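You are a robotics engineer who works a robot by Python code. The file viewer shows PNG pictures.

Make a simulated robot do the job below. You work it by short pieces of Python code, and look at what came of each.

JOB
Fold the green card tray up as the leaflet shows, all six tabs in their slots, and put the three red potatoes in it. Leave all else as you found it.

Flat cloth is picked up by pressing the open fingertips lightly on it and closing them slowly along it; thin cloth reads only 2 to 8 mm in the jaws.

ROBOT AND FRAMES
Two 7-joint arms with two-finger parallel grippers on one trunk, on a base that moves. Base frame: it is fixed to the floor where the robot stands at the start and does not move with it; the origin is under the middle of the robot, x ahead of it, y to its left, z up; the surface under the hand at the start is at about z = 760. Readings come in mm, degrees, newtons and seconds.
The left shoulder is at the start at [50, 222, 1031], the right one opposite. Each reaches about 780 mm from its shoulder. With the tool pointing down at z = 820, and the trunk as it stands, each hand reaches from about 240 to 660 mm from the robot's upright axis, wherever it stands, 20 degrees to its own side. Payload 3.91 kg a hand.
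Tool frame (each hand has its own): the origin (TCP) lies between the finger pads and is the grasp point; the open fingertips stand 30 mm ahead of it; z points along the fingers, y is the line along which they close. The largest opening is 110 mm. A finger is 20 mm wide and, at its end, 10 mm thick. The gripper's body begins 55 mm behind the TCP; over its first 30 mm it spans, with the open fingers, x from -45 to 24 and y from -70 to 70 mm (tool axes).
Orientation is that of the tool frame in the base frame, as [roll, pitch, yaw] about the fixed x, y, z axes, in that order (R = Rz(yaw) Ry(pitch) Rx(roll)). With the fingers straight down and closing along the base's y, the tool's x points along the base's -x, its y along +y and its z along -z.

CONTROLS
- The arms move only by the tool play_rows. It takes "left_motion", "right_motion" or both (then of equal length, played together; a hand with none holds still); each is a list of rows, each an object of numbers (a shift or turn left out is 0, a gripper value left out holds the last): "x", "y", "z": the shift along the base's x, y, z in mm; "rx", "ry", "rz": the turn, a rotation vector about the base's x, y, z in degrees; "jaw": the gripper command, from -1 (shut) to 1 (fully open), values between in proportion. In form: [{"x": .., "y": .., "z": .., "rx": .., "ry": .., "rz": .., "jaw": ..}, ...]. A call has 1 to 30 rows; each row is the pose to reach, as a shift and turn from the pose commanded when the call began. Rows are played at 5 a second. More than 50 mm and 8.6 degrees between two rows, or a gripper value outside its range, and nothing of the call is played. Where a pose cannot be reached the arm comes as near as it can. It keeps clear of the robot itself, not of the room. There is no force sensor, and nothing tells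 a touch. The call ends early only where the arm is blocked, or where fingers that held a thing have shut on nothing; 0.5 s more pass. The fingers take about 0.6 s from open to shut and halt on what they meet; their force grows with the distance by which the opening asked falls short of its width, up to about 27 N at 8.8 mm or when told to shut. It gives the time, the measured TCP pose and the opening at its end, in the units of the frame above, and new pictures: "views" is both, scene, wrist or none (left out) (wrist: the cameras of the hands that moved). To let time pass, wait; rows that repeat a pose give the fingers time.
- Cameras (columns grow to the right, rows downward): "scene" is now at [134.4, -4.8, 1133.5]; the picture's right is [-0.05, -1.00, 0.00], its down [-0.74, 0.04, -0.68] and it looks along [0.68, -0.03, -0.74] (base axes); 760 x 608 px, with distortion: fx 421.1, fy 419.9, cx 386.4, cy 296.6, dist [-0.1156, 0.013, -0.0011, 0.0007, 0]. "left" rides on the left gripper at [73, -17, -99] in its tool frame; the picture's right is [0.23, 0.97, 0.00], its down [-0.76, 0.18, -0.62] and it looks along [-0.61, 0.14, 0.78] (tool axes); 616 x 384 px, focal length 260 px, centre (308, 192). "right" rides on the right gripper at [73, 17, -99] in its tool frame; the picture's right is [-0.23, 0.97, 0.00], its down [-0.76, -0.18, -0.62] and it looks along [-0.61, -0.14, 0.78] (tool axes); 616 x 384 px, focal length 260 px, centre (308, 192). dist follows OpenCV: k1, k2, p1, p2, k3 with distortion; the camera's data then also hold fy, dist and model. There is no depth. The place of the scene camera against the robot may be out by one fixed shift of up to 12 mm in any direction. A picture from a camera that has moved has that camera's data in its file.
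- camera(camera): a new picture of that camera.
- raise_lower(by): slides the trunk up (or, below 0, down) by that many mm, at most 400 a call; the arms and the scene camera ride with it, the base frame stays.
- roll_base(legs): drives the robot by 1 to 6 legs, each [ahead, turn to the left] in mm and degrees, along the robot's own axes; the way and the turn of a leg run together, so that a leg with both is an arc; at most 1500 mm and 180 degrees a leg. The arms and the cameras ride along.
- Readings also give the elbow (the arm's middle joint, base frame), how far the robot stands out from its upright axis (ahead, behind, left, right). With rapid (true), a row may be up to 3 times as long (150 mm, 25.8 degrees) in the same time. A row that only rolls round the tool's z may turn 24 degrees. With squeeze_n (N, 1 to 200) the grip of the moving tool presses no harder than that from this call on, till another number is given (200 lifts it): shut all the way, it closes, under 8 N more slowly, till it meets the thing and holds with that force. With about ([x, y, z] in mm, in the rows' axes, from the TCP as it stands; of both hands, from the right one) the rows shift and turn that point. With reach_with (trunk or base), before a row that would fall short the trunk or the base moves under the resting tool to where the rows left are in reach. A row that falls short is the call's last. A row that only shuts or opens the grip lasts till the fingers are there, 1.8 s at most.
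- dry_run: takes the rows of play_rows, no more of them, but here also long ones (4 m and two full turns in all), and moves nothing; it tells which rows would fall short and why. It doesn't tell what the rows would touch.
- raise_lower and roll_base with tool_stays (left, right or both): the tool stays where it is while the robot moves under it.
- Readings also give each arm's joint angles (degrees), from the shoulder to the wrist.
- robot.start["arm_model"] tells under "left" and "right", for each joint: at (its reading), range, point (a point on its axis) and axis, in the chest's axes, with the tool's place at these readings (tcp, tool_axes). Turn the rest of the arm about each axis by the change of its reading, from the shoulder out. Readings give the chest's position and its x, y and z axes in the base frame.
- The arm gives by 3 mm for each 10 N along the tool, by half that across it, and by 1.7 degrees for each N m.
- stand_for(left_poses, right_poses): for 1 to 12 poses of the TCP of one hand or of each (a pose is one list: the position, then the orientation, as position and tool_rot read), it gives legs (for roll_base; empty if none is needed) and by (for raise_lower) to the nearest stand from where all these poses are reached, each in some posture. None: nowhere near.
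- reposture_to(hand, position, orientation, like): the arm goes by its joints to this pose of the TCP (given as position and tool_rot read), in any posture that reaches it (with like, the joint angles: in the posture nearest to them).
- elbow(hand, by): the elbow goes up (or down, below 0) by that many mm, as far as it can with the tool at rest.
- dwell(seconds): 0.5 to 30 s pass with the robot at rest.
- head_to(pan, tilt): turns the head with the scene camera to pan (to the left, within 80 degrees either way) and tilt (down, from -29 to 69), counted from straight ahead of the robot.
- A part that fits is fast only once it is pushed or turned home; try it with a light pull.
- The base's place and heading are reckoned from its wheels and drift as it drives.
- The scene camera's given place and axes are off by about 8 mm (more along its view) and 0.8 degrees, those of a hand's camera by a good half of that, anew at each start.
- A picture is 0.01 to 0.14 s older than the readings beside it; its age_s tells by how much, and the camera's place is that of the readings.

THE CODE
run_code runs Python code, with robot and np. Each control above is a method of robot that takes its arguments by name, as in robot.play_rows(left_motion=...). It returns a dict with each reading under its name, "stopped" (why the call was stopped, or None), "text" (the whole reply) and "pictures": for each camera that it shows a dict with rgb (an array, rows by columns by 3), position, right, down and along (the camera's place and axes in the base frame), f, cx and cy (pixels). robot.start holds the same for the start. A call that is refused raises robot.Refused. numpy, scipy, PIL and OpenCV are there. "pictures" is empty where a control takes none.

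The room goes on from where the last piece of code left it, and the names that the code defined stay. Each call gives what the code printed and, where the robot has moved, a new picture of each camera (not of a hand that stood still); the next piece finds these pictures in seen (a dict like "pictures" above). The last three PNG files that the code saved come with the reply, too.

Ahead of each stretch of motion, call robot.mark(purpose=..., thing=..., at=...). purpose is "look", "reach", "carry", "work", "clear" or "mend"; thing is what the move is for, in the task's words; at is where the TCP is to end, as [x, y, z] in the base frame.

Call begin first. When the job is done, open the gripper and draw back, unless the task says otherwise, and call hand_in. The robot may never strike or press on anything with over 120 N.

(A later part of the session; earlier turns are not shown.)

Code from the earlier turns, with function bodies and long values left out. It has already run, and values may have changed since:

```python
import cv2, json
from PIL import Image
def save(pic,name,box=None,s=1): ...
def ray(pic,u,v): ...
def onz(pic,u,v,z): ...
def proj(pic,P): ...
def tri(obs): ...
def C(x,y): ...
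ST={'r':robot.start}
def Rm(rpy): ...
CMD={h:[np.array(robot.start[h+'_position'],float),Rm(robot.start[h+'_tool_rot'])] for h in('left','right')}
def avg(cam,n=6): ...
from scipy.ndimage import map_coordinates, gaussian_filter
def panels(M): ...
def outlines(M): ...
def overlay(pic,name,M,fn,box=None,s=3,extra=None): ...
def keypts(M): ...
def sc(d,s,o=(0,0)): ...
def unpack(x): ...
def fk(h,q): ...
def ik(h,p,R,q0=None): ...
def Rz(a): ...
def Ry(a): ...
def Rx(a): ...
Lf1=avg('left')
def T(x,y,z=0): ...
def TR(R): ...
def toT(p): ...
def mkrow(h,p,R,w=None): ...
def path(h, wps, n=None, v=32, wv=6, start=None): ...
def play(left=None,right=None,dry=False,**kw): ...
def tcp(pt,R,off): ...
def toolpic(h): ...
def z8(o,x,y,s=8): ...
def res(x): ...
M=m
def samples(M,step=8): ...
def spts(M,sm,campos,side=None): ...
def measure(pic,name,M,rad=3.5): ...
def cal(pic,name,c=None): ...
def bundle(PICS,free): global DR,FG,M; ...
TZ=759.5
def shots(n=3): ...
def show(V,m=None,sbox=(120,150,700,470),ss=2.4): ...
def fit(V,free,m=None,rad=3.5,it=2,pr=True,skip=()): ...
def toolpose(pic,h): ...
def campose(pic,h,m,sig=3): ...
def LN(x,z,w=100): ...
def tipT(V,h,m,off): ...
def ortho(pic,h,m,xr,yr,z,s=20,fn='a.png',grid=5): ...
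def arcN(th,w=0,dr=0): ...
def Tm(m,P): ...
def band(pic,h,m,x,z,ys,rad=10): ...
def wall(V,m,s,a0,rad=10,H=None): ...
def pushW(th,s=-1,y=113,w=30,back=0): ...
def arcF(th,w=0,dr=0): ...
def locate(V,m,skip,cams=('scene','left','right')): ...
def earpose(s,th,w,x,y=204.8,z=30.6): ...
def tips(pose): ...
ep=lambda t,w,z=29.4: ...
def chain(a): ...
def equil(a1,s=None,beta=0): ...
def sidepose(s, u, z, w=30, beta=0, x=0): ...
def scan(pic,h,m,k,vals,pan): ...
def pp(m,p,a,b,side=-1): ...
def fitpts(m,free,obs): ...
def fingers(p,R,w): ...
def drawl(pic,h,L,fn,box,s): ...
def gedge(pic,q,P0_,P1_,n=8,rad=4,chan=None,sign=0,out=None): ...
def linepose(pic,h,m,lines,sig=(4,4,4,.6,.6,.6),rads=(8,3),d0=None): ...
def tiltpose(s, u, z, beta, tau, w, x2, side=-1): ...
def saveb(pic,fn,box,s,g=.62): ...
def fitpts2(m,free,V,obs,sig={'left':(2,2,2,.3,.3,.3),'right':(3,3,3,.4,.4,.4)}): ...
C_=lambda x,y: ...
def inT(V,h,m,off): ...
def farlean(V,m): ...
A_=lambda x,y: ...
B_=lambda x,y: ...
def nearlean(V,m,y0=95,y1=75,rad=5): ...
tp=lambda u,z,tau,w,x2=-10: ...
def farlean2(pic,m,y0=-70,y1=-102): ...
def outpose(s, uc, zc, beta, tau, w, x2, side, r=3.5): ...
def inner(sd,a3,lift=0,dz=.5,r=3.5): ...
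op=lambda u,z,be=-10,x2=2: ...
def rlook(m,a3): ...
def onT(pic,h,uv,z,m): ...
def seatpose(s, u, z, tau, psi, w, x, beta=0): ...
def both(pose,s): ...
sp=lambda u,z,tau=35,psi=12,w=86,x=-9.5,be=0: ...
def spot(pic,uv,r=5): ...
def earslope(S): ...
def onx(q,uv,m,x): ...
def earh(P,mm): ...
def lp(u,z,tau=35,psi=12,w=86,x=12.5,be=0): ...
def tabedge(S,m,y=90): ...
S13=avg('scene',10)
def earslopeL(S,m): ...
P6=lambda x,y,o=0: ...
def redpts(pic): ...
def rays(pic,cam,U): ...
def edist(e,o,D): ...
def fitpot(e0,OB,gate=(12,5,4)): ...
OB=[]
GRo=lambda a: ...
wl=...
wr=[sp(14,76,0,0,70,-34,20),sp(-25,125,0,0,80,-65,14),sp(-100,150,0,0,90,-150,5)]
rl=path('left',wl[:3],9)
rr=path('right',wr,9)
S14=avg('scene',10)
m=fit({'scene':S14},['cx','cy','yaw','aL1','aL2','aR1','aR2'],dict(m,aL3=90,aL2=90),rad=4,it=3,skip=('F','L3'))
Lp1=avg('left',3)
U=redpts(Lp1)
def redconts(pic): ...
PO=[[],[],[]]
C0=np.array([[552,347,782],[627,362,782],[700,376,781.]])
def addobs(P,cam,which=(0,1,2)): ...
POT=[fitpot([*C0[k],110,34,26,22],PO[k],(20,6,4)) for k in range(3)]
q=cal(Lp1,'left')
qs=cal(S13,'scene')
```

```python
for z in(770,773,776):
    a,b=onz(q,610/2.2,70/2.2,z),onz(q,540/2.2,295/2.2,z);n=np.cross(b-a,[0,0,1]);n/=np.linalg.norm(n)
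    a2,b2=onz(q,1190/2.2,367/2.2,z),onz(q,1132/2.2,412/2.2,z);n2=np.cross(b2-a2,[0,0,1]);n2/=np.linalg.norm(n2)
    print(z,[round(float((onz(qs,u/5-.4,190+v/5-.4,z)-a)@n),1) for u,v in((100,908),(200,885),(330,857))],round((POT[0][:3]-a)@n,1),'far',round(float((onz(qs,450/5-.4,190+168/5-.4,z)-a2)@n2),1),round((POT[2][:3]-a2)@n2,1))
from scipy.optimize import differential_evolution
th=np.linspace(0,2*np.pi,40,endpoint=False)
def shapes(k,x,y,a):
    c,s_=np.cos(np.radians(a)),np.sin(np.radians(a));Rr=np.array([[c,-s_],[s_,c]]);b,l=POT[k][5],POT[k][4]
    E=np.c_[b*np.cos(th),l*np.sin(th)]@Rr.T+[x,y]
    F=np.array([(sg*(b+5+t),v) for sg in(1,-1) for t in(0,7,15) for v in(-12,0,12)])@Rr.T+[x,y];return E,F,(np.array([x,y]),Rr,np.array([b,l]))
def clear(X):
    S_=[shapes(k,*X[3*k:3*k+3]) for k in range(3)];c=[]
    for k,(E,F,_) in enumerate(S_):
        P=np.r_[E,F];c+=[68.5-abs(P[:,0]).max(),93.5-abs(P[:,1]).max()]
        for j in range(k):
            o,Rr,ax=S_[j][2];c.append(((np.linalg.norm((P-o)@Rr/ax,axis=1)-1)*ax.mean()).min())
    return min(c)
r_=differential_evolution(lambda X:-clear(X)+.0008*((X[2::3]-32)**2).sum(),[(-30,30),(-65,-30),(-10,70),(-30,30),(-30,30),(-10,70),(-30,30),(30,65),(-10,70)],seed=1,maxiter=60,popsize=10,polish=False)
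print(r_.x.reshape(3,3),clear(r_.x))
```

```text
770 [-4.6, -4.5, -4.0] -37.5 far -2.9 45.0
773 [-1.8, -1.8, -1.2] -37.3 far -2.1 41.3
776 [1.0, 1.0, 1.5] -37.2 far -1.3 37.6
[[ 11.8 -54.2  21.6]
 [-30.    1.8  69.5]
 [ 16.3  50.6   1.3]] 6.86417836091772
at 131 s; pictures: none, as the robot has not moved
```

```python
g1=np.array([552.3,347,809.]);Rg=GRo(16)
robot.mark(purpose='reach',thing='first red potato',at=g1.tolist())
play(path('left',[(g1+[0,0,28],Rg,68),(g1,Rg,68)],5))
play([(g1,Rg,0)],squeeze_n=15)
Lg=avg('left',2);saveb(Lg,'a.png',(0,0,616,300),2.2,.7)
```

```text
left T [-169.4  382.4   49.8] err(T) [0.8 0.4 0.3] rot [-0.  -0.1  0.1] w 69.5 q [ 109.   92. -114.  115.   87.  -85.  -40.]
right T [-105.1 -220.   181.4] err(T) [ 0.8 -0.3  0.6] rot [-0.1  0.1 -0.1] w 88.7 q [113.  56. -94. 125. -70.  90. -15.]
t 132.1
left T [-169.3  382.5   50. ] err(T) [0.9 0.6 0.5] rot [-0.  -0.1  0.1] w 52.9 q [ 109.   92. -114.  115.   87.  -85.  -40.]
right T [-105.1 -220.   181.4] err(T) [ 0.8 -0.3  0.6] rot [-0.1  0.1 -0.1] w 88.7 q [113.  56. -94. 125. -70.  90. -15.]
t 133.5
at 134 s; pictures: scene, left, a.png
```

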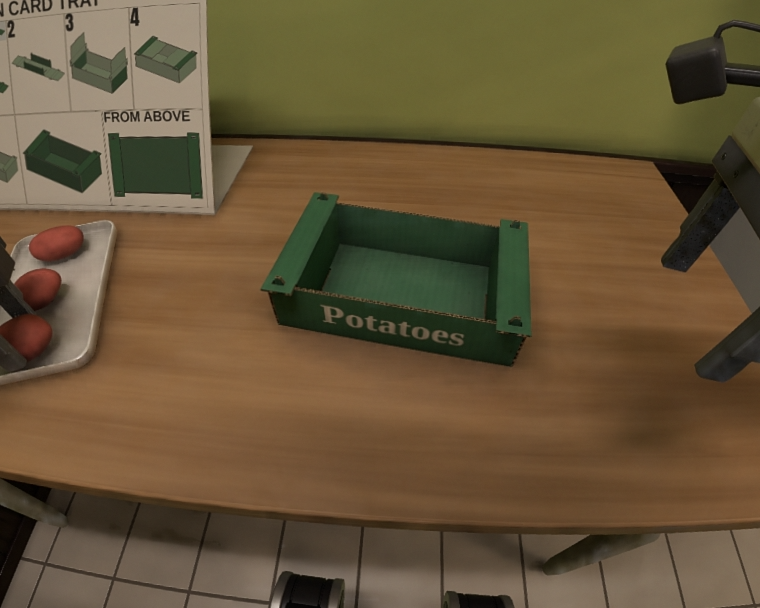

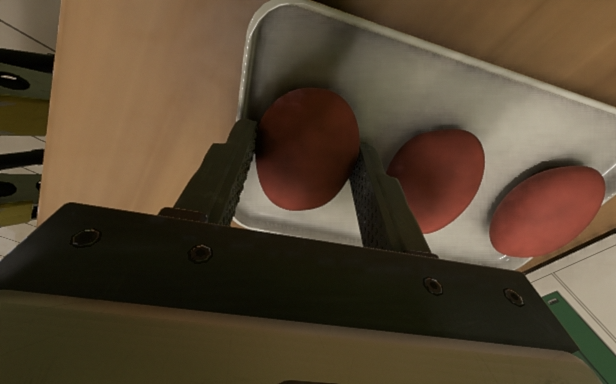

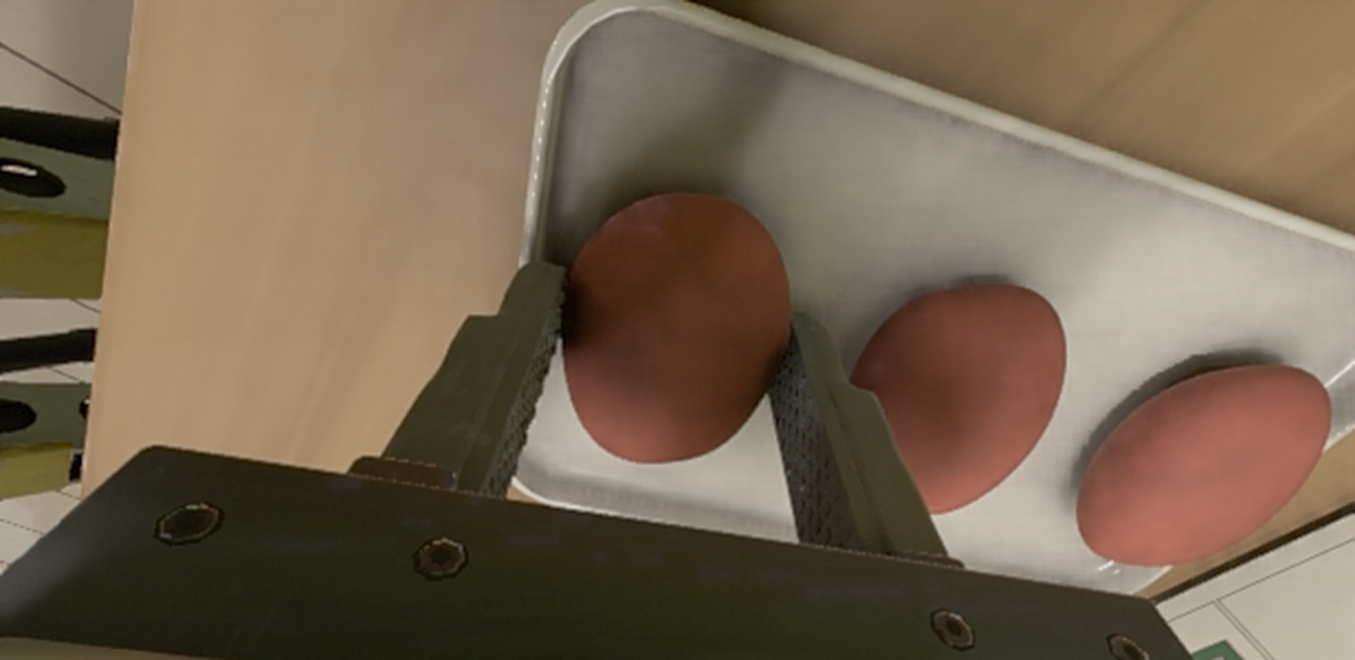

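```python
addobs(Lg,'left',(1,2));POT[1:]=[fitpot(POT[k],PO[k],(20,6,4)) for k in(1,2)]
def carry(g,a0,x,y,aT,zp,mid):
    a1=aT+M['yaw'];P=T(x,y,zp-TZ);d=P-g;d[2]=0;zt=g[2]+102
    f=lambda t,z,u:(np.r_[(g+d*t)[:2],z],GRo(a0+(a1-a0)*u),0)
    wp=[f(0,g[2]+22,0),f(.06,g[2]+64,.05),f(.3,zt-4,.35),f(mid,zt,.85),f(.985,zp+66,1),f(1,zp+18,1)]
    rows=path('left',wp,v=35)+[f(1,zp+7,1),f(1,zp+2,1),f(1,zp,1)]
    return rows
rows=carry(g1,16,11,-53,22,808.3,.8)
print(len(rows),[toT(r_[0]).round().tolist() for r_ in rows]);play(rows,dry=True)
robot.mark(purpose='carry',thing='first red potato',at=rows[-1][0].tolist())
play(rows)
Lg2=avg('left',2);saveb(Lg2,'a.png',(0,0,616,300),2.2,.6)
```

```text
[628.6, 363.2, 776.9, 111.0, 34.4, 26.0, 21.4] [50, 130, 173] 0.69
[709.8, 380.6, 779.4, 108.7, 36.0, 24.7, 18.3] [103, 21, 125, 155] 0.51
23 [[-170.0, 382.0, 67.0], [-169.0, 378.0, 86.0], [-163.0, 364.0, 107.0], [-155.0, 346.0, 120.0], [-145.0, 322.0, 131.0], [-133.0, 293.0, 141.0], [-120.0, 262.0, 147.0], [-107.0, 230.0, 148.0], [-94.0, 198.0, 149.0], [-80.0, 164.0, 150.0], [-66.0, 131.0, 151.0], [-52.0, 98.0, 151.0], [-39.0, 67.0, 151.0], [-27.0, 37.0, 151.0], [-14.0, 7.0, 147.0], [-2.0, -23.0, 136.0], [6.0, -42.0, 122.0], [9.0, -49.0, 107.0], [11.0, -52.0, 87.0], [11.0, -53.0, 67.0], [11.0, -53.0, 56.0], [11.0, -53.0, 51.0], [11.0, -53.0, 49.0]]
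every row is in reach
STOP time: 134.8
left_position: [556.9, 311.2, 877.1]
left_tool_rot: [179.8, 0.0, 105.5]
left_width: 32.2
left_joint angles: [112.8, 86.7, -105.8, 117.3, 94.2, -95.5, -34.0]
left_elbow: [324.9, 481.9, 1036.9]
right_position: [452.6, -250.1, 940.9]
right_tool_rot: [-179.9, -4.9, 74.3]
right_width: 88.7
right_joint angles: [112.9, 56.4, -94.0, 125.4, -69.5, 90.3, -14.7]
right_elbow: [285.7, -501.7, 1098.1]
left joints allow a turn about the tool's z of: [130.0, -200.0]
trunk travel left (down, up): [-271.0, 212.0]
robot x, y, heading: [149.5, -13.2, -10.1]
stands out: [404.0, 293.0, 579.0, 519.0]
chest position: [152.1, -12.0, 1028.5]
chest axes: [[0.9851, -0.1722, 0.0], [0.1722, 0.9851, 0.0], [0.0, 0.0, 1.0]]
head pan, tilt: [5.9, 48.0]
stopped in row 4 (left hand): the held thing left the tool; the commanded pose is now the measured one
left T [-156.1  348.7  117.6] err(T) [-167.1  401.7   68.8] rot [ 0.1 -0.2  9.1] w 32.2 q [ 113.   87. -106.  117.   94.  -96.  -34.]
right T [-105.1 -219.9  181.4] err(T) [ 0.8 -0.2  0.6] rot [-0.1  0.1 -0.1] w 88.7 q [113.  56. -94. 125. -70.  90. -15.]
t 134.8
at 136 s; pictures: scene, left, a.png
```

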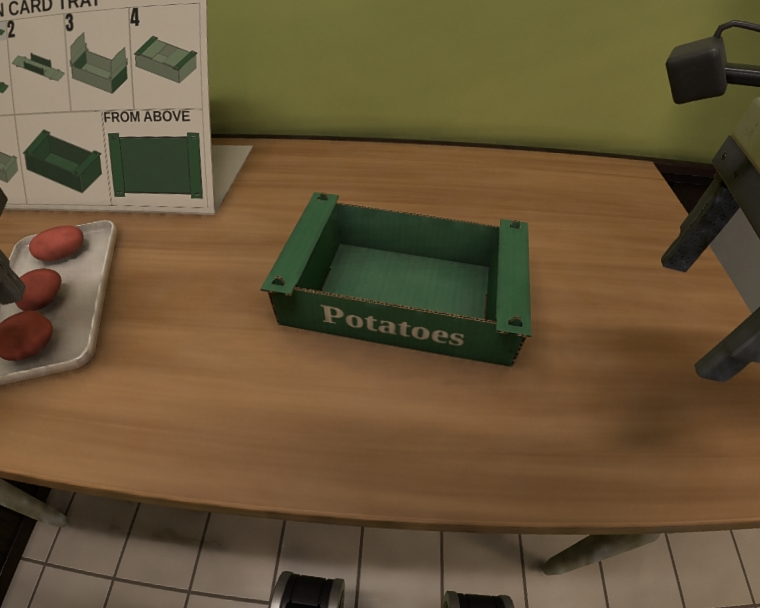

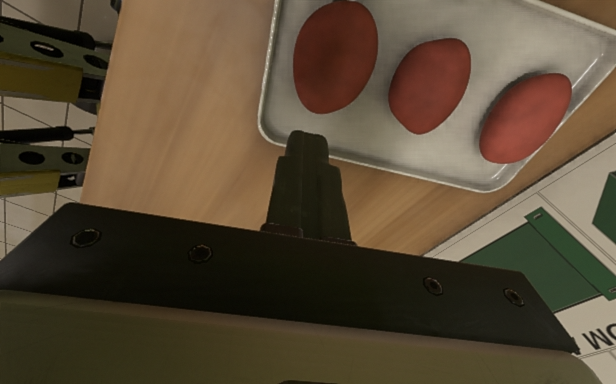

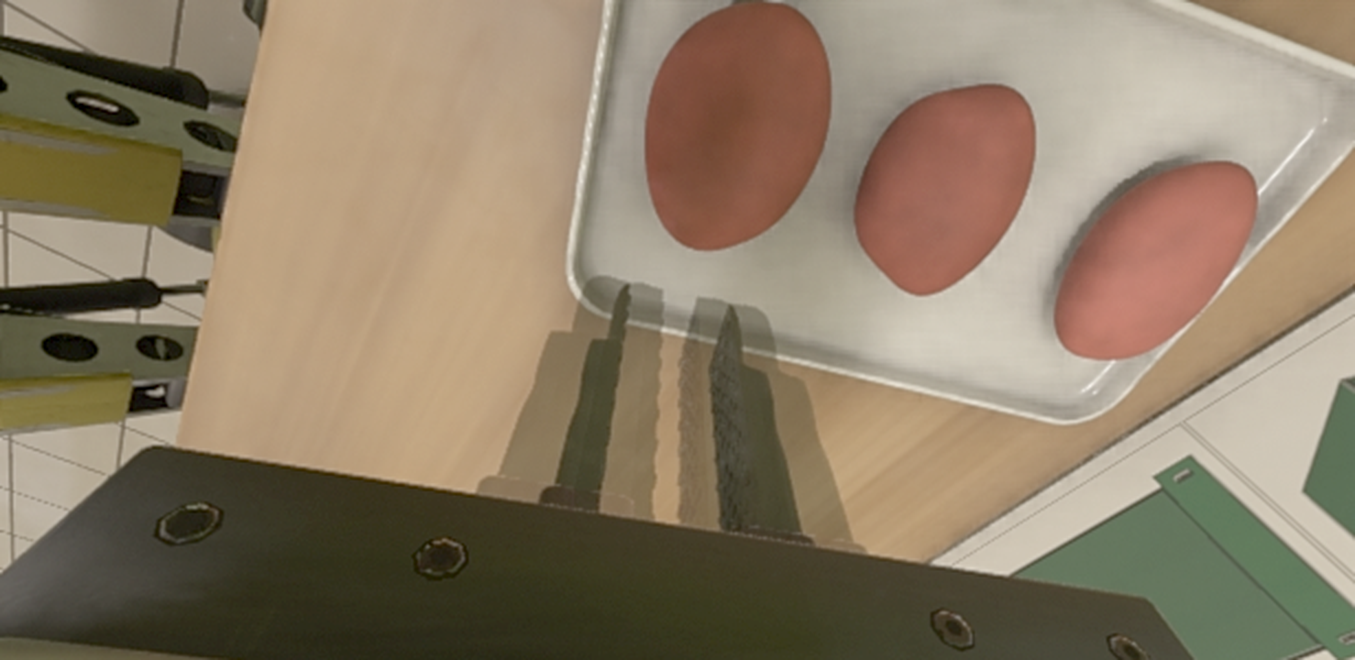

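```python
r=ST['r'];CMD['left']=[np.array(r['left_position']),Rm(r['left_tool_rot']).as_matrix(),0]
Lp2=avg('left',3);Sp2=avg('scene',3)
PO[0]=[];addobs(Lp2,'left');addobs(Sp2,'scene',(0,))
POT=[fitpot(POT[k],PO[k],(20,6,4)) for k in range(3)]
q=cal(Lp2,'left')
def topview(P,fn,z=780,x0=490,y0=290,W_=290,H_=160,s=5,marks=()):
    q=cal(P,'left');X,Y=np.meshgrid(x0+np.arange(W_*s)/s,y0+H_-np.arange(H_*s)/s);U=proj(q,np.c_[X.ravel(),Y.ravel(),X.ravel()*0+z]).reshape(*X.shape,2).astype(np.float32)
    im=cv2.remap((255*(P['rgb']/255.)**.65).astype(np.uint8),U[...,0],U[...,1],cv2.INTER_CUBIC)
    for c,a,w in marks:
        for sg in(1,-1):
            F=np.array([(sg*(w/2+t),v,0) for t,v in((0,-10),(0,10),(10,10),(10,-10))])@Rz(a).T+[c[0],c[1],0]
            cv2.polylines(im,[np.c_[(F[:,0]-x0)*s,(y0+H_-F[:,1])*s].astype(np.int32)],True,(0,0,255),1,cv2.LINE_AA)
        cv2.circle(im,(int((c[0]-x0)*s),int((y0+H_-c[1])*s)),3,(0,0,255),-1)
    Image.fromarray(im).save(fn)
mk=[(e,e[3]-90,63) for e in POT]
topview(Lp2,'a.png',marks=mk);topview(Lg,'b.png',marks=mk)
```

```text
[555.7, 348.6, 782.3, 101.6, 34.4, 26.7, 20.7] [203, 80] 0.37
[626.6, 364.6, 778.1, 107.8, 32.4, 25.4, 21.7] [50, 130, 173, 196] 0.65
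[708.9, 380.6, 779.7, 109.2, 36.2, 24.5, 18.4] [103, 21, 125, 155, 190] 0.48
at 136 s; pictures: a.png, b.png
```

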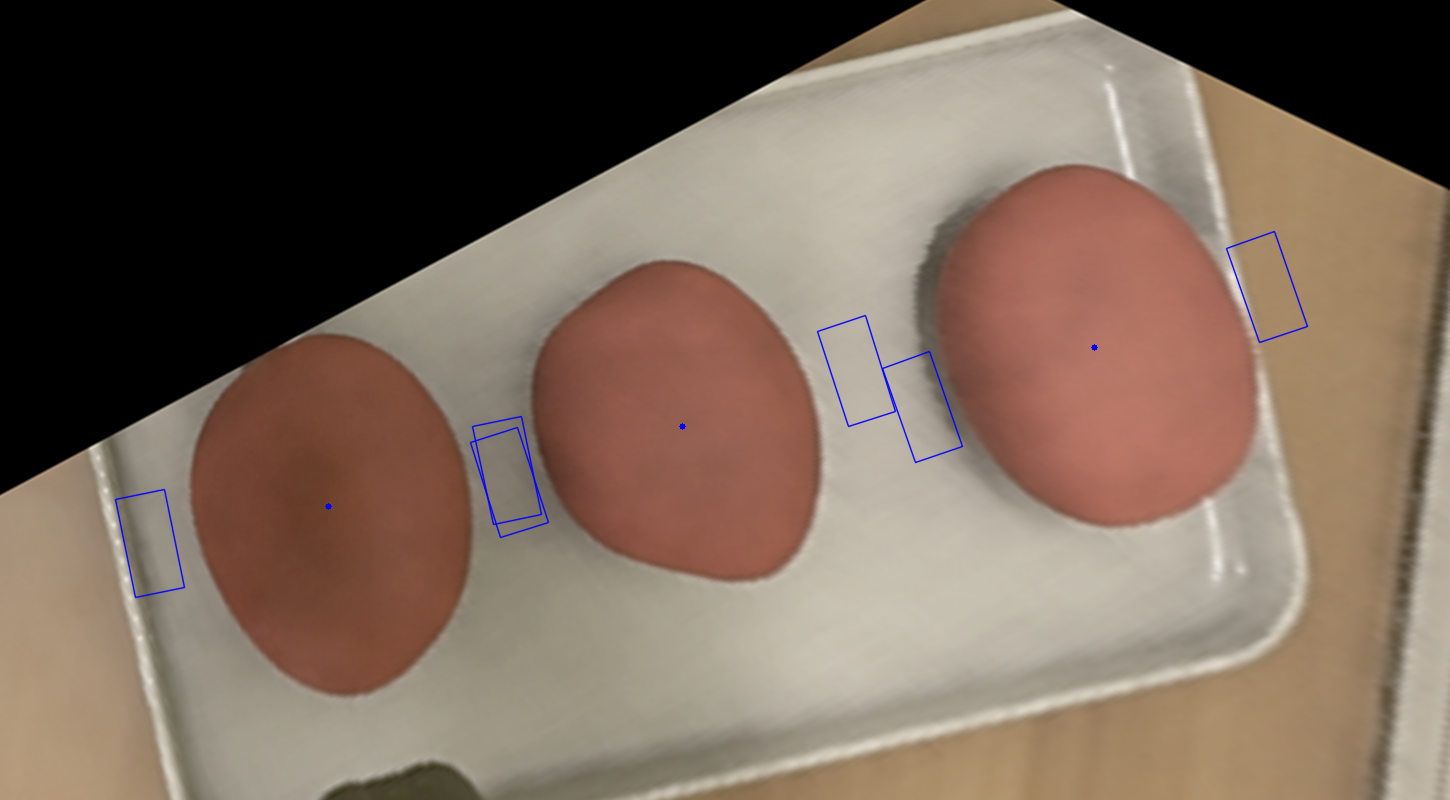

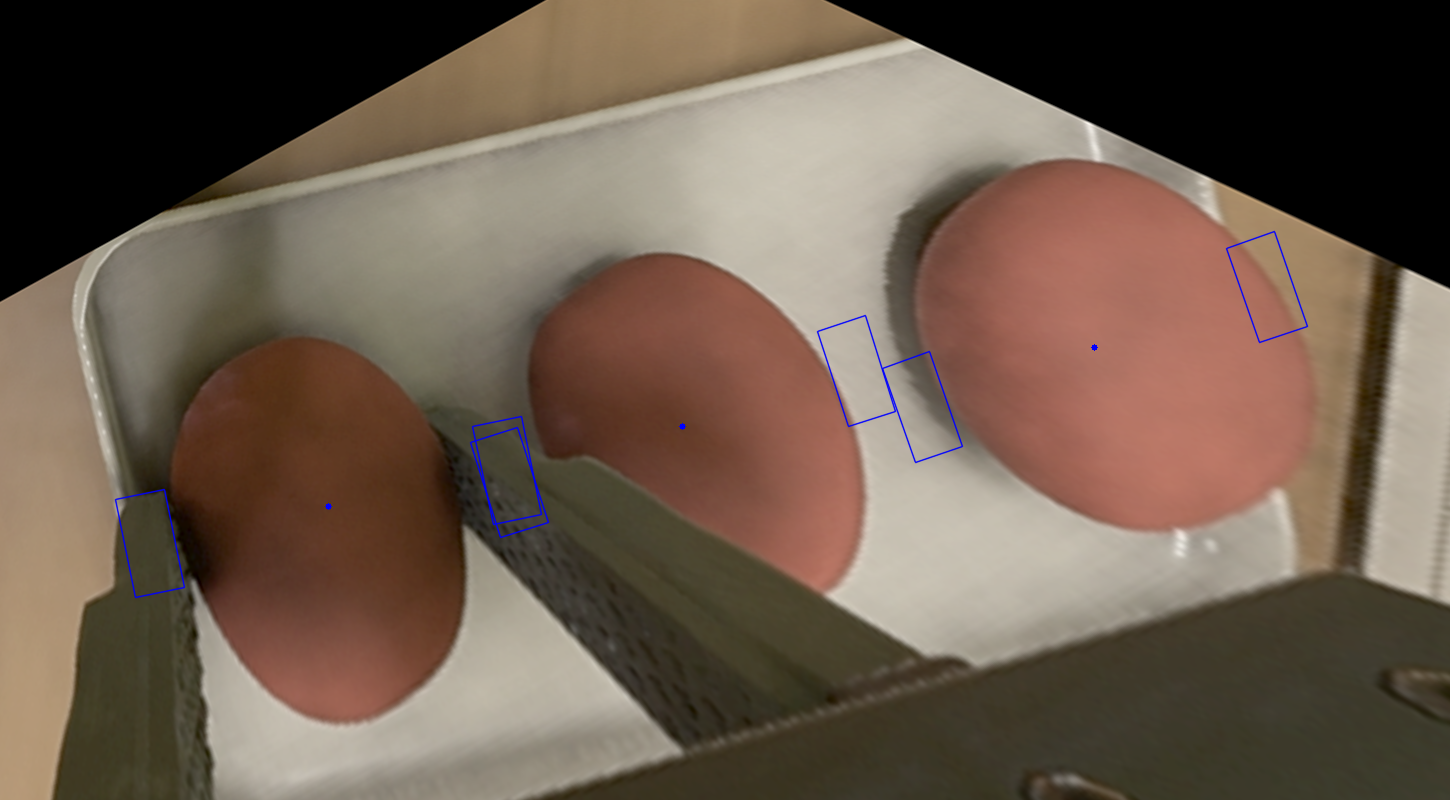

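```python
ORD=[1,0,2]
def clear(X):
    S_=[shapes(ORD[k],*X[3*k:3*k+3]) for k in range(3)];c=[]
    for k,(E,F,_) in enumerate(S_):
        P=np.r_[E,F];c+=[68.5-abs(P[:,0]).max(),93.5-abs(P[:,1]).max()]
        for j in range(k):
            o,Rr,ax=S_[j][2];c.append(((np.linalg.norm((P-o)@Rr/ax,axis=1)-1)*ax.mean()).min())
    return min(c)
r_=differential_evolution(lambda X:-clear(X)+.001*((X[2::3]-32)**2).sum(),[(-30,30),(-65,-30),(-10,70),(-35,30),(-30,30),(-10,75),(-30,30),(30,65),(-10,70)],seed=1,maxiter=60,popsize=10,polish=False)
print(r_.x.reshape(3,3),clear(r_.x));PL=r_.x.reshape(3,3)
g2=np.array([626.8,365,796.5]);Rg=GRo(15)
robot.mark(purpose='reach',thing='middle red potato',at=g2.tolist())
rows=path('left',[(g2+[-22,-15,68],Rg,61),(g2+[0,0,42],Rg,61)],6);rows=[(p,R,61) for p,R,w in rows]
play(rows,squeeze_n=20)
Lp3=avg('left',2);addobs(Lp3,'left',(0,1,2));POT=[fitpot(POT[k],PO[k],(20,6,4)) for k in range(3)]
topview(Lp3,'a.png',marks=[(g2,15,61)])
```

```text
[[-18.5 -58.5  26.3]
 [ 17.6  -7.5   3.6]
 [-19.4  55.5  26.6]] 3.5625877652317683
left T [-103.5  420.    79.9] err(T) [-0.2  0.7  0.9] rot [ 0.1  0.1 -0.2] w 61.1 q [ 106.   80. -108.   96.   92.  -87.  -50.]
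right T [-105.2 -220.1  181.4] err(T) [ 0.7 -0.4  0.6] rot [-0.1  0.1 -0.1] w 88.7 q [113.  56. -94. 125. -70.  90. -15.]
t 137.7
[556.9, 347.7, 781.3, 97.1, 34.1, 26.3, 20.5] [203, 80, 139] 0.6
[626.7, 364.1, 777.7, 105.5, 32.8, 24.9, 23.0] [50, 130, 172, 196, 207] 0.62
[709.8, 380.5, 779.3, 107.9, 36.0, 24.3, 18.6] [103, 21, 125, 155, 190, 156] 0.48
at 138 s; pictures: scene, left, a.png
```

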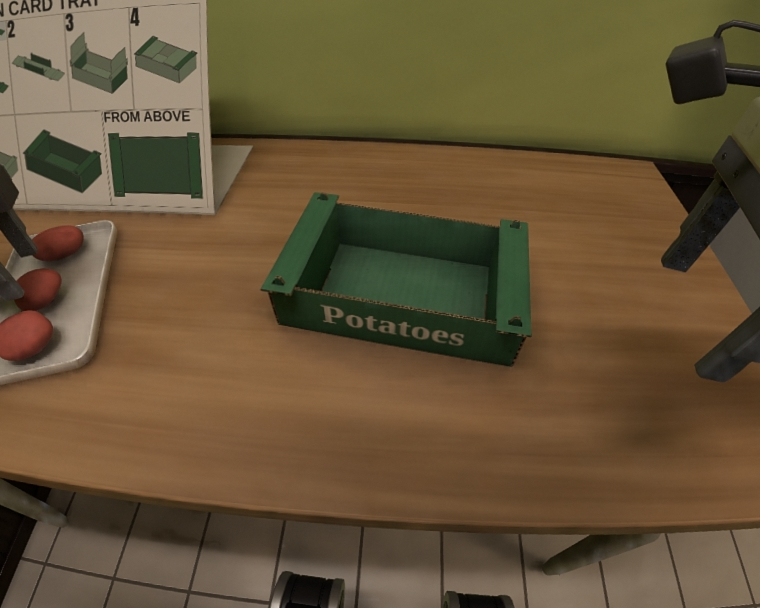

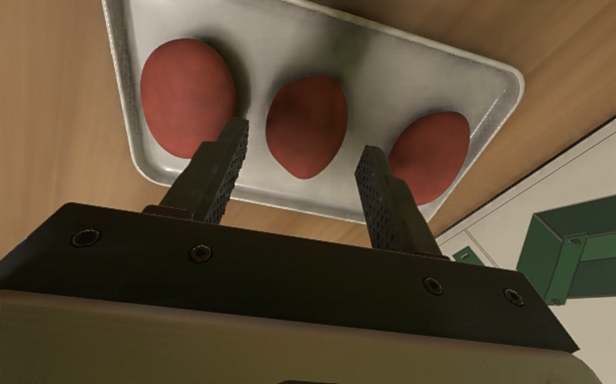

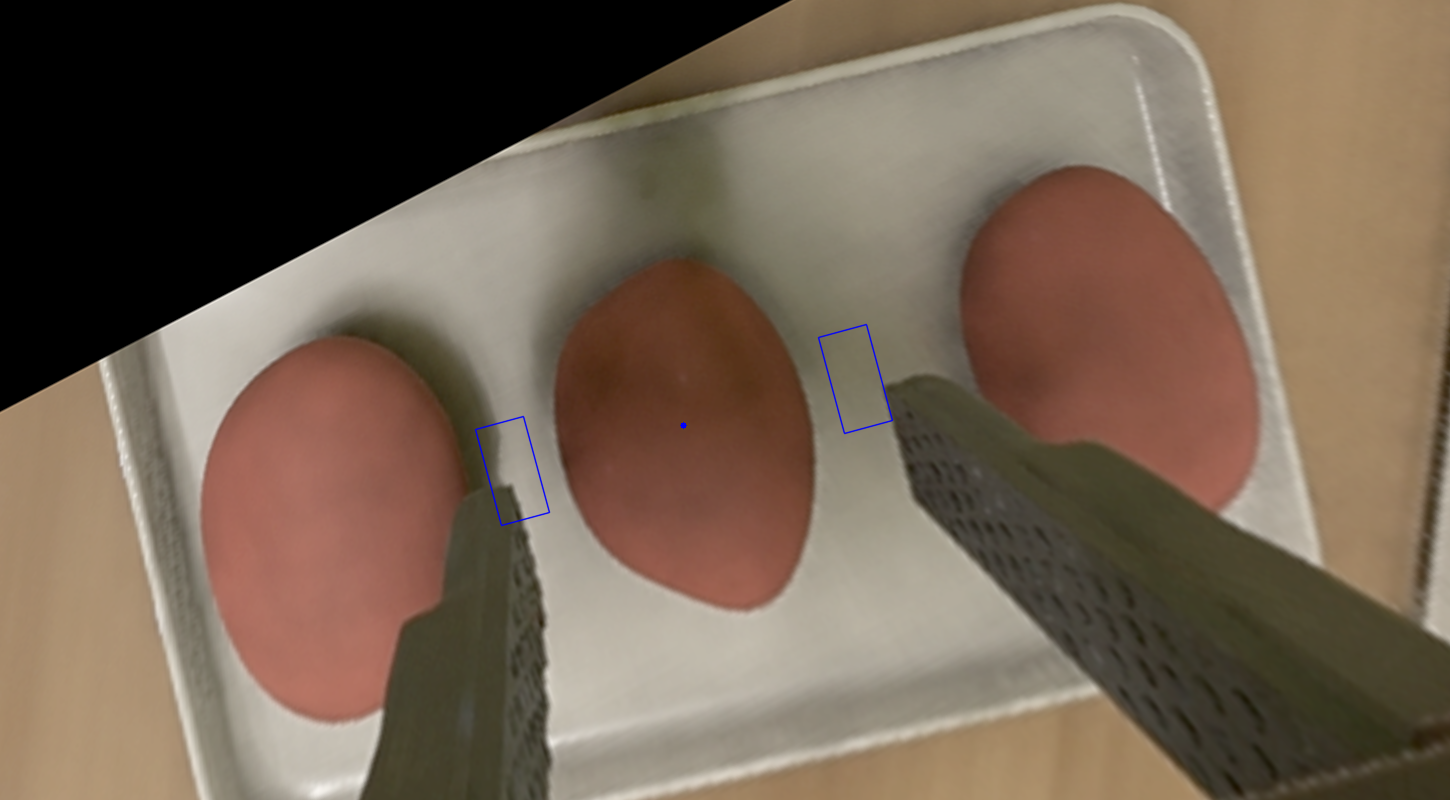

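```python
g2=np.array([628,365,796.5]);Rg=GRo(13)
play(path('left',[(g2,Rg,61)],3))
play([(g2,Rg,0)])
Lg=avg('left',1);saveb(Lg,'a.png',(0,0,616,300),2.2,.7)
```

```text
left T [-102.6  420.    37. ] err(T) [-0.4  0.3  0. ] rot [ 0.  -0.  -0.3] w 61.1 q [ 100.   79. -110.   95.   91.  -80.  -52.]
right T [-105.1 -220.   181.4] err(T) [ 0.8 -0.3  0.6] rot [-0.1  0.1 -0.1] w 88.7 q [113.  56. -94. 125. -70.  90. -15.]
t 138.7
left T [-102.6  419.9   37. ] err(T) [-0.5  0.2  0. ] rot [ 0.  -0.  -0.3] w 49.1 q [ 100.   79. -110.   95.   91.  -80.  -52.]
right T [-105.1 -220.   181.4] err(T) [ 0.8 -0.3  0.6] rot [-0.1  0.1 -0.1] w 88.7 q [113.  56. -94. 125. -70.  90. -15.]
t 139.9
at 140 s; pictures: scene, left, a.png
```

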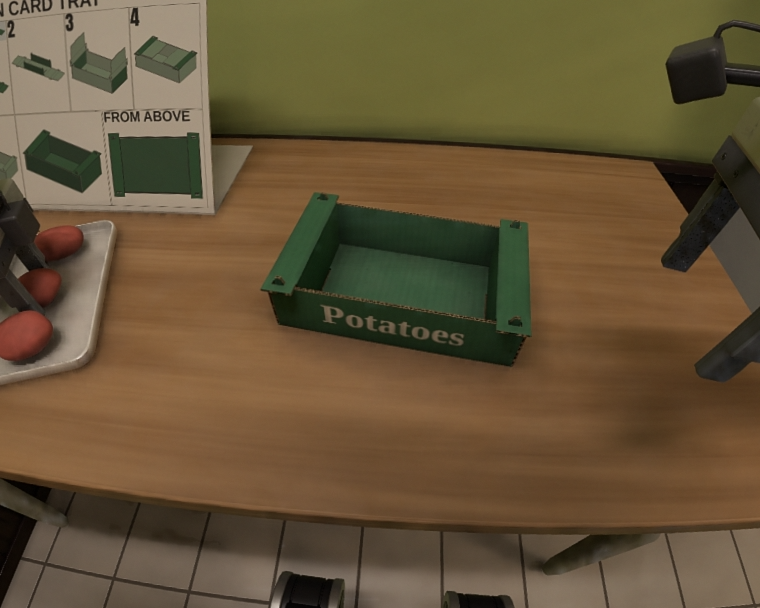

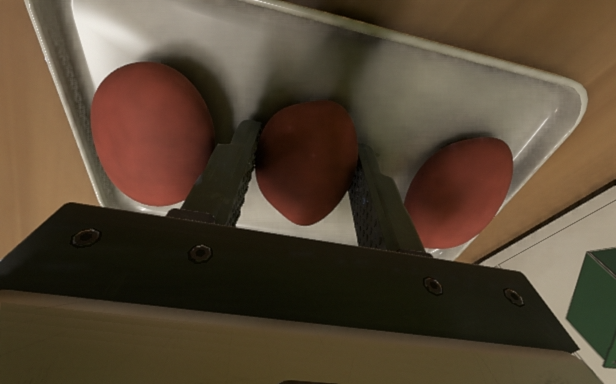

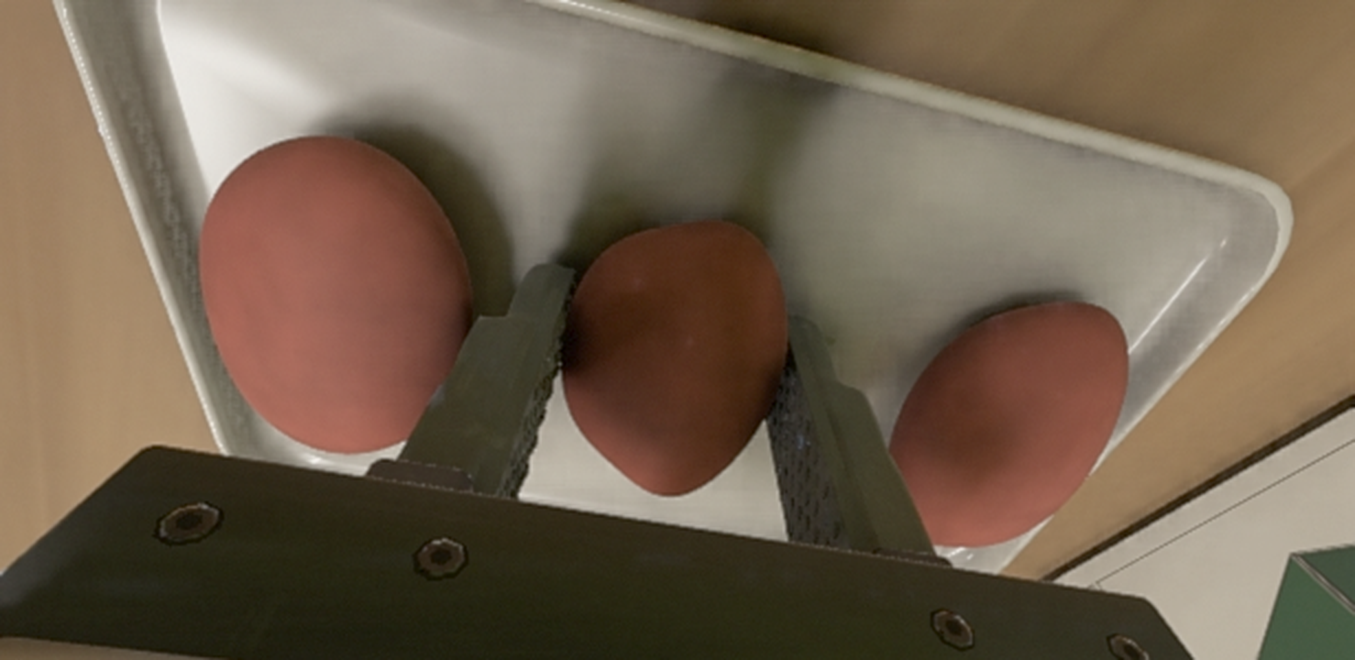

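```python
best=None
for sd,b in enumerate(([(0,30),(-65,-40),(0,60),(-35,-10),(-15,15),(20,85),(0,30),(40,65),(-20,50)],[(-30,0),(-65,-40),(-20,50),(10,35),(-15,15),(20,85),(-30,0),(40,65),(0,60)])):
    r_=differential_evolution(lambda X:-clear(X)+.0005*((X[2::3]-32)**2).sum(),b,seed=sd,maxiter=70,popsize=10,polish=False);print(r_.x.reshape(3,3),clear(r_.x))
    if best is None or r_.fun<best.fun: best=r_
PL=best.x.reshape(3,3)
```

```text
[[ 15.1 -54.7  25.5]
 [-28.6   4.3  61.7]
 [ 16.7  50.1  -0.9]] 7.334430066620399
[[-17.4 -54.9  29.5]
 [ 28.7  -1.8  83.9]
 [-18.4  53.2  31.5]] 5.875560196775254
at 140 s; pictures: none, as the robot has not moved
```

```python
def heldc():
    P=robot.camera(camera='left')['pictures']['left'];cs=redconts(P);c=min((c for c,U in cs),key=lambda c:np.hypot(c[0]-308,c[1]-160));return c
def takeover(g,a0,pl,zp,name,mid):
    rows=carry(g,a0,*pl,zp,mid);c0=heldc();w0=ST['r']['left_width']
    robot.mark(purpose='carry',thing=name,at=rows[-1][0].tolist())
    r=play([(g+[0,0,6],GRo(a0),0),rows[0]]);c1=heldc();print(c0,c1,w0,r['left_width'])
    if r['stopped'] or np.hypot(*(c1-c0))>6 or w0-r['left_width']>2: print('grip doubtful');return rows[1:]
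    r=play(rows[1:]);print(heldc());return None
rest=takeover(g2,13,(15,-55,25),796,'middle red potato',.8)
Sx=avg('scene',2);saveb(Sx,'a.png',(245,175,555,375),4.5,.5)
```

```text
left T [-103.5  419.5   52.9] err(T) [-1.3 -0.2 -1.2] rot [ 0.  -0.  -0.3] w 49.1 q [ 102.   80. -108.   96.   91.  -83.  -52.]
right T [-105.1 -220.   181.4] err(T) [ 0.8 -0.3  0.6] rot [-0.1  0.1 -0.1] w 88.7 q [113.  56. -94. 125. -70.  90. -15.]
t 140.7
[306.8 158.4] [306.5 158.6] 49.1 49.1
left T [ 14.2 -55.   36.1] err(T) [-0.8 -0.  -0.4] rot [ 0.2 -0.1  0.1] w 49.1 q [  95.    4. -105.   74.   99.  -77.   -3.]
right T [-105.  -220.1  181.4] err(T) [ 1.  -0.4  0.6] rot [-0.1  0.1 -0.1] w 88.7 q [113.  56. -94. 125. -69.  90. -15.]
t 145.6
[306.2 160.4]
at 146 s; pictures: scene, left, a.png
```

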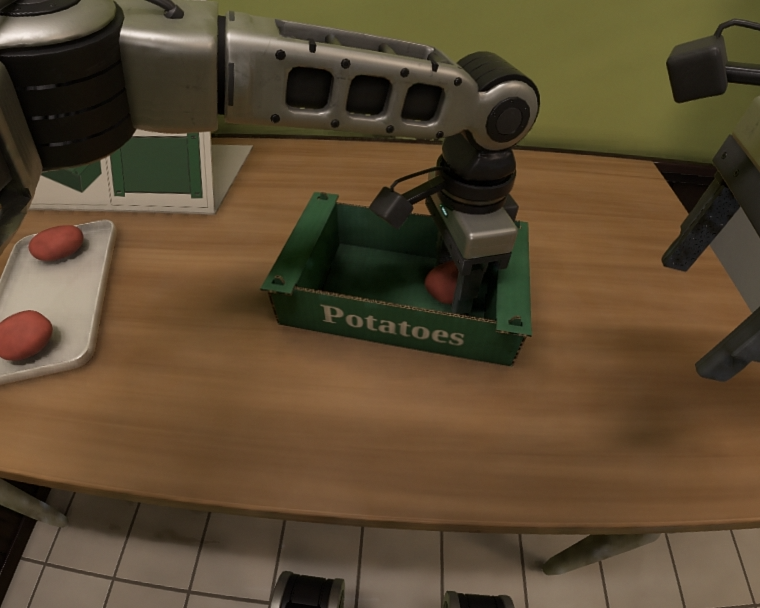

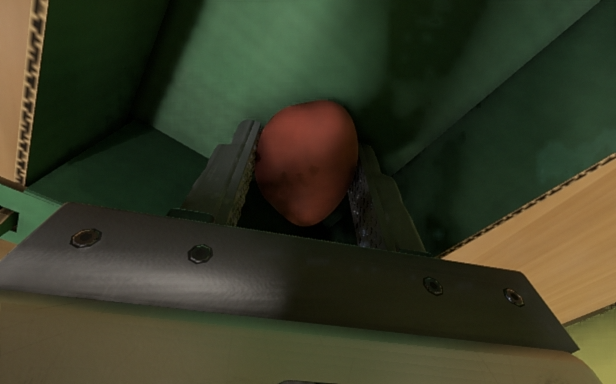

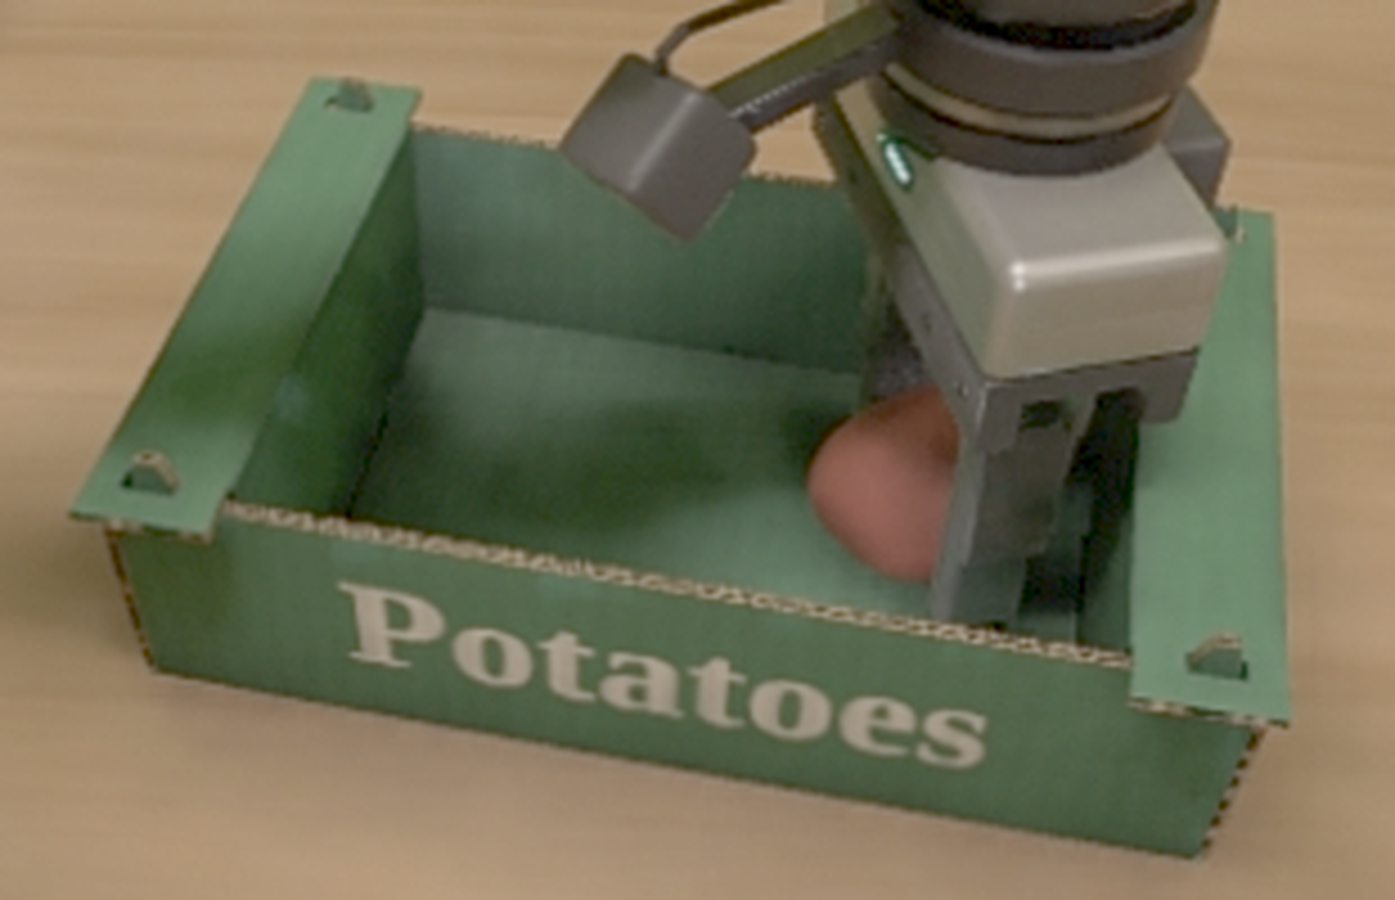

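```python
def letgo_and_go(wopen,g,a1,name,wn):
    p,R,_=CMD['left'];p=p.copy()
    robot.mark(purpose='clear',thing='red potato in the card tray',at=p.tolist())
    play([(p,R,wopen)])
    a0=np.degrees(np.arctan2(R[1,1],R[0,1]));d=g-p;d[2]=0
    f=lambda t,z,u,w:(np.r_[(p+d*t)[:2],z],GRo(a0+(a1-a0)*u),w)
    wp=[f(0,p[2]+42,0,wopen),f(.025,p[2]+82,.05,wopen),f(.2,p[2]+98,.3,wn),f(.7,g[2]+88,.9,wn),f(.96,g[2]+62,1,wn),f(1,g[2]+43,1,wn)]
    robot.mark(purpose='reach',thing=name,at=g.tolist())
    return play(path('left',wp,v=38))
g1=np.array([557.5,348.3,797.])
letgo_and_go(59,g1,12,'nearest red potato',63)
Lp4=avg('left',2);Sx=avg('scene',2);PO[0]=[];addobs(Lp4,'left',(0,2));addobs(Sx,'scene',(0,));addobs(Lg,'left',(0,2));POT[0]=fitpot(POT[0],PO[0],(20,6,4))
topview(Lp4,'a.png',z=777,marks=[(g1,12,63)]);saveb(Sx,'b.png',(245,175,555,375),4.5,.5)
```

```text
left T [ 14.1 -55.1  36. ] err(T) [-0.9 -0.1 -0.5] rot [ 0.2 -0.1 -0.5] w 58.9 q [  95.    4. -105.   74.   99.  -77.   -3.]
right T [-105.1 -220.1  181.4] err(T) [ 0.9 -0.4  0.6] rot [-0.1  0.1 -0.1] w 88.7 q [113.  56. -94. 125. -69.  90. -15.]
t 146.2
left T [-166.3  384.3   80.5] err(T) [-0.7 -0.3  0. ] rot [ 0.1  0.  -0.1] w 61.9 q [ 105.   91. -104.  114.   90.  -90.  -45.]
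right T [-105.1 -220.   181.4] err(T) [ 0.8 -0.3  0.6] rot [-0.1  0.1 -0.1] w 88.7 q [113.  56. -94. 125. -70.  90. -15.]
t 150.2
[556.7, 347.2, 782.6, 99.0, 33.9, 26.1, 21.5] [225, 89, 147] 0.49
at 150 s; pictures: scene, left, a.png, b.png
```

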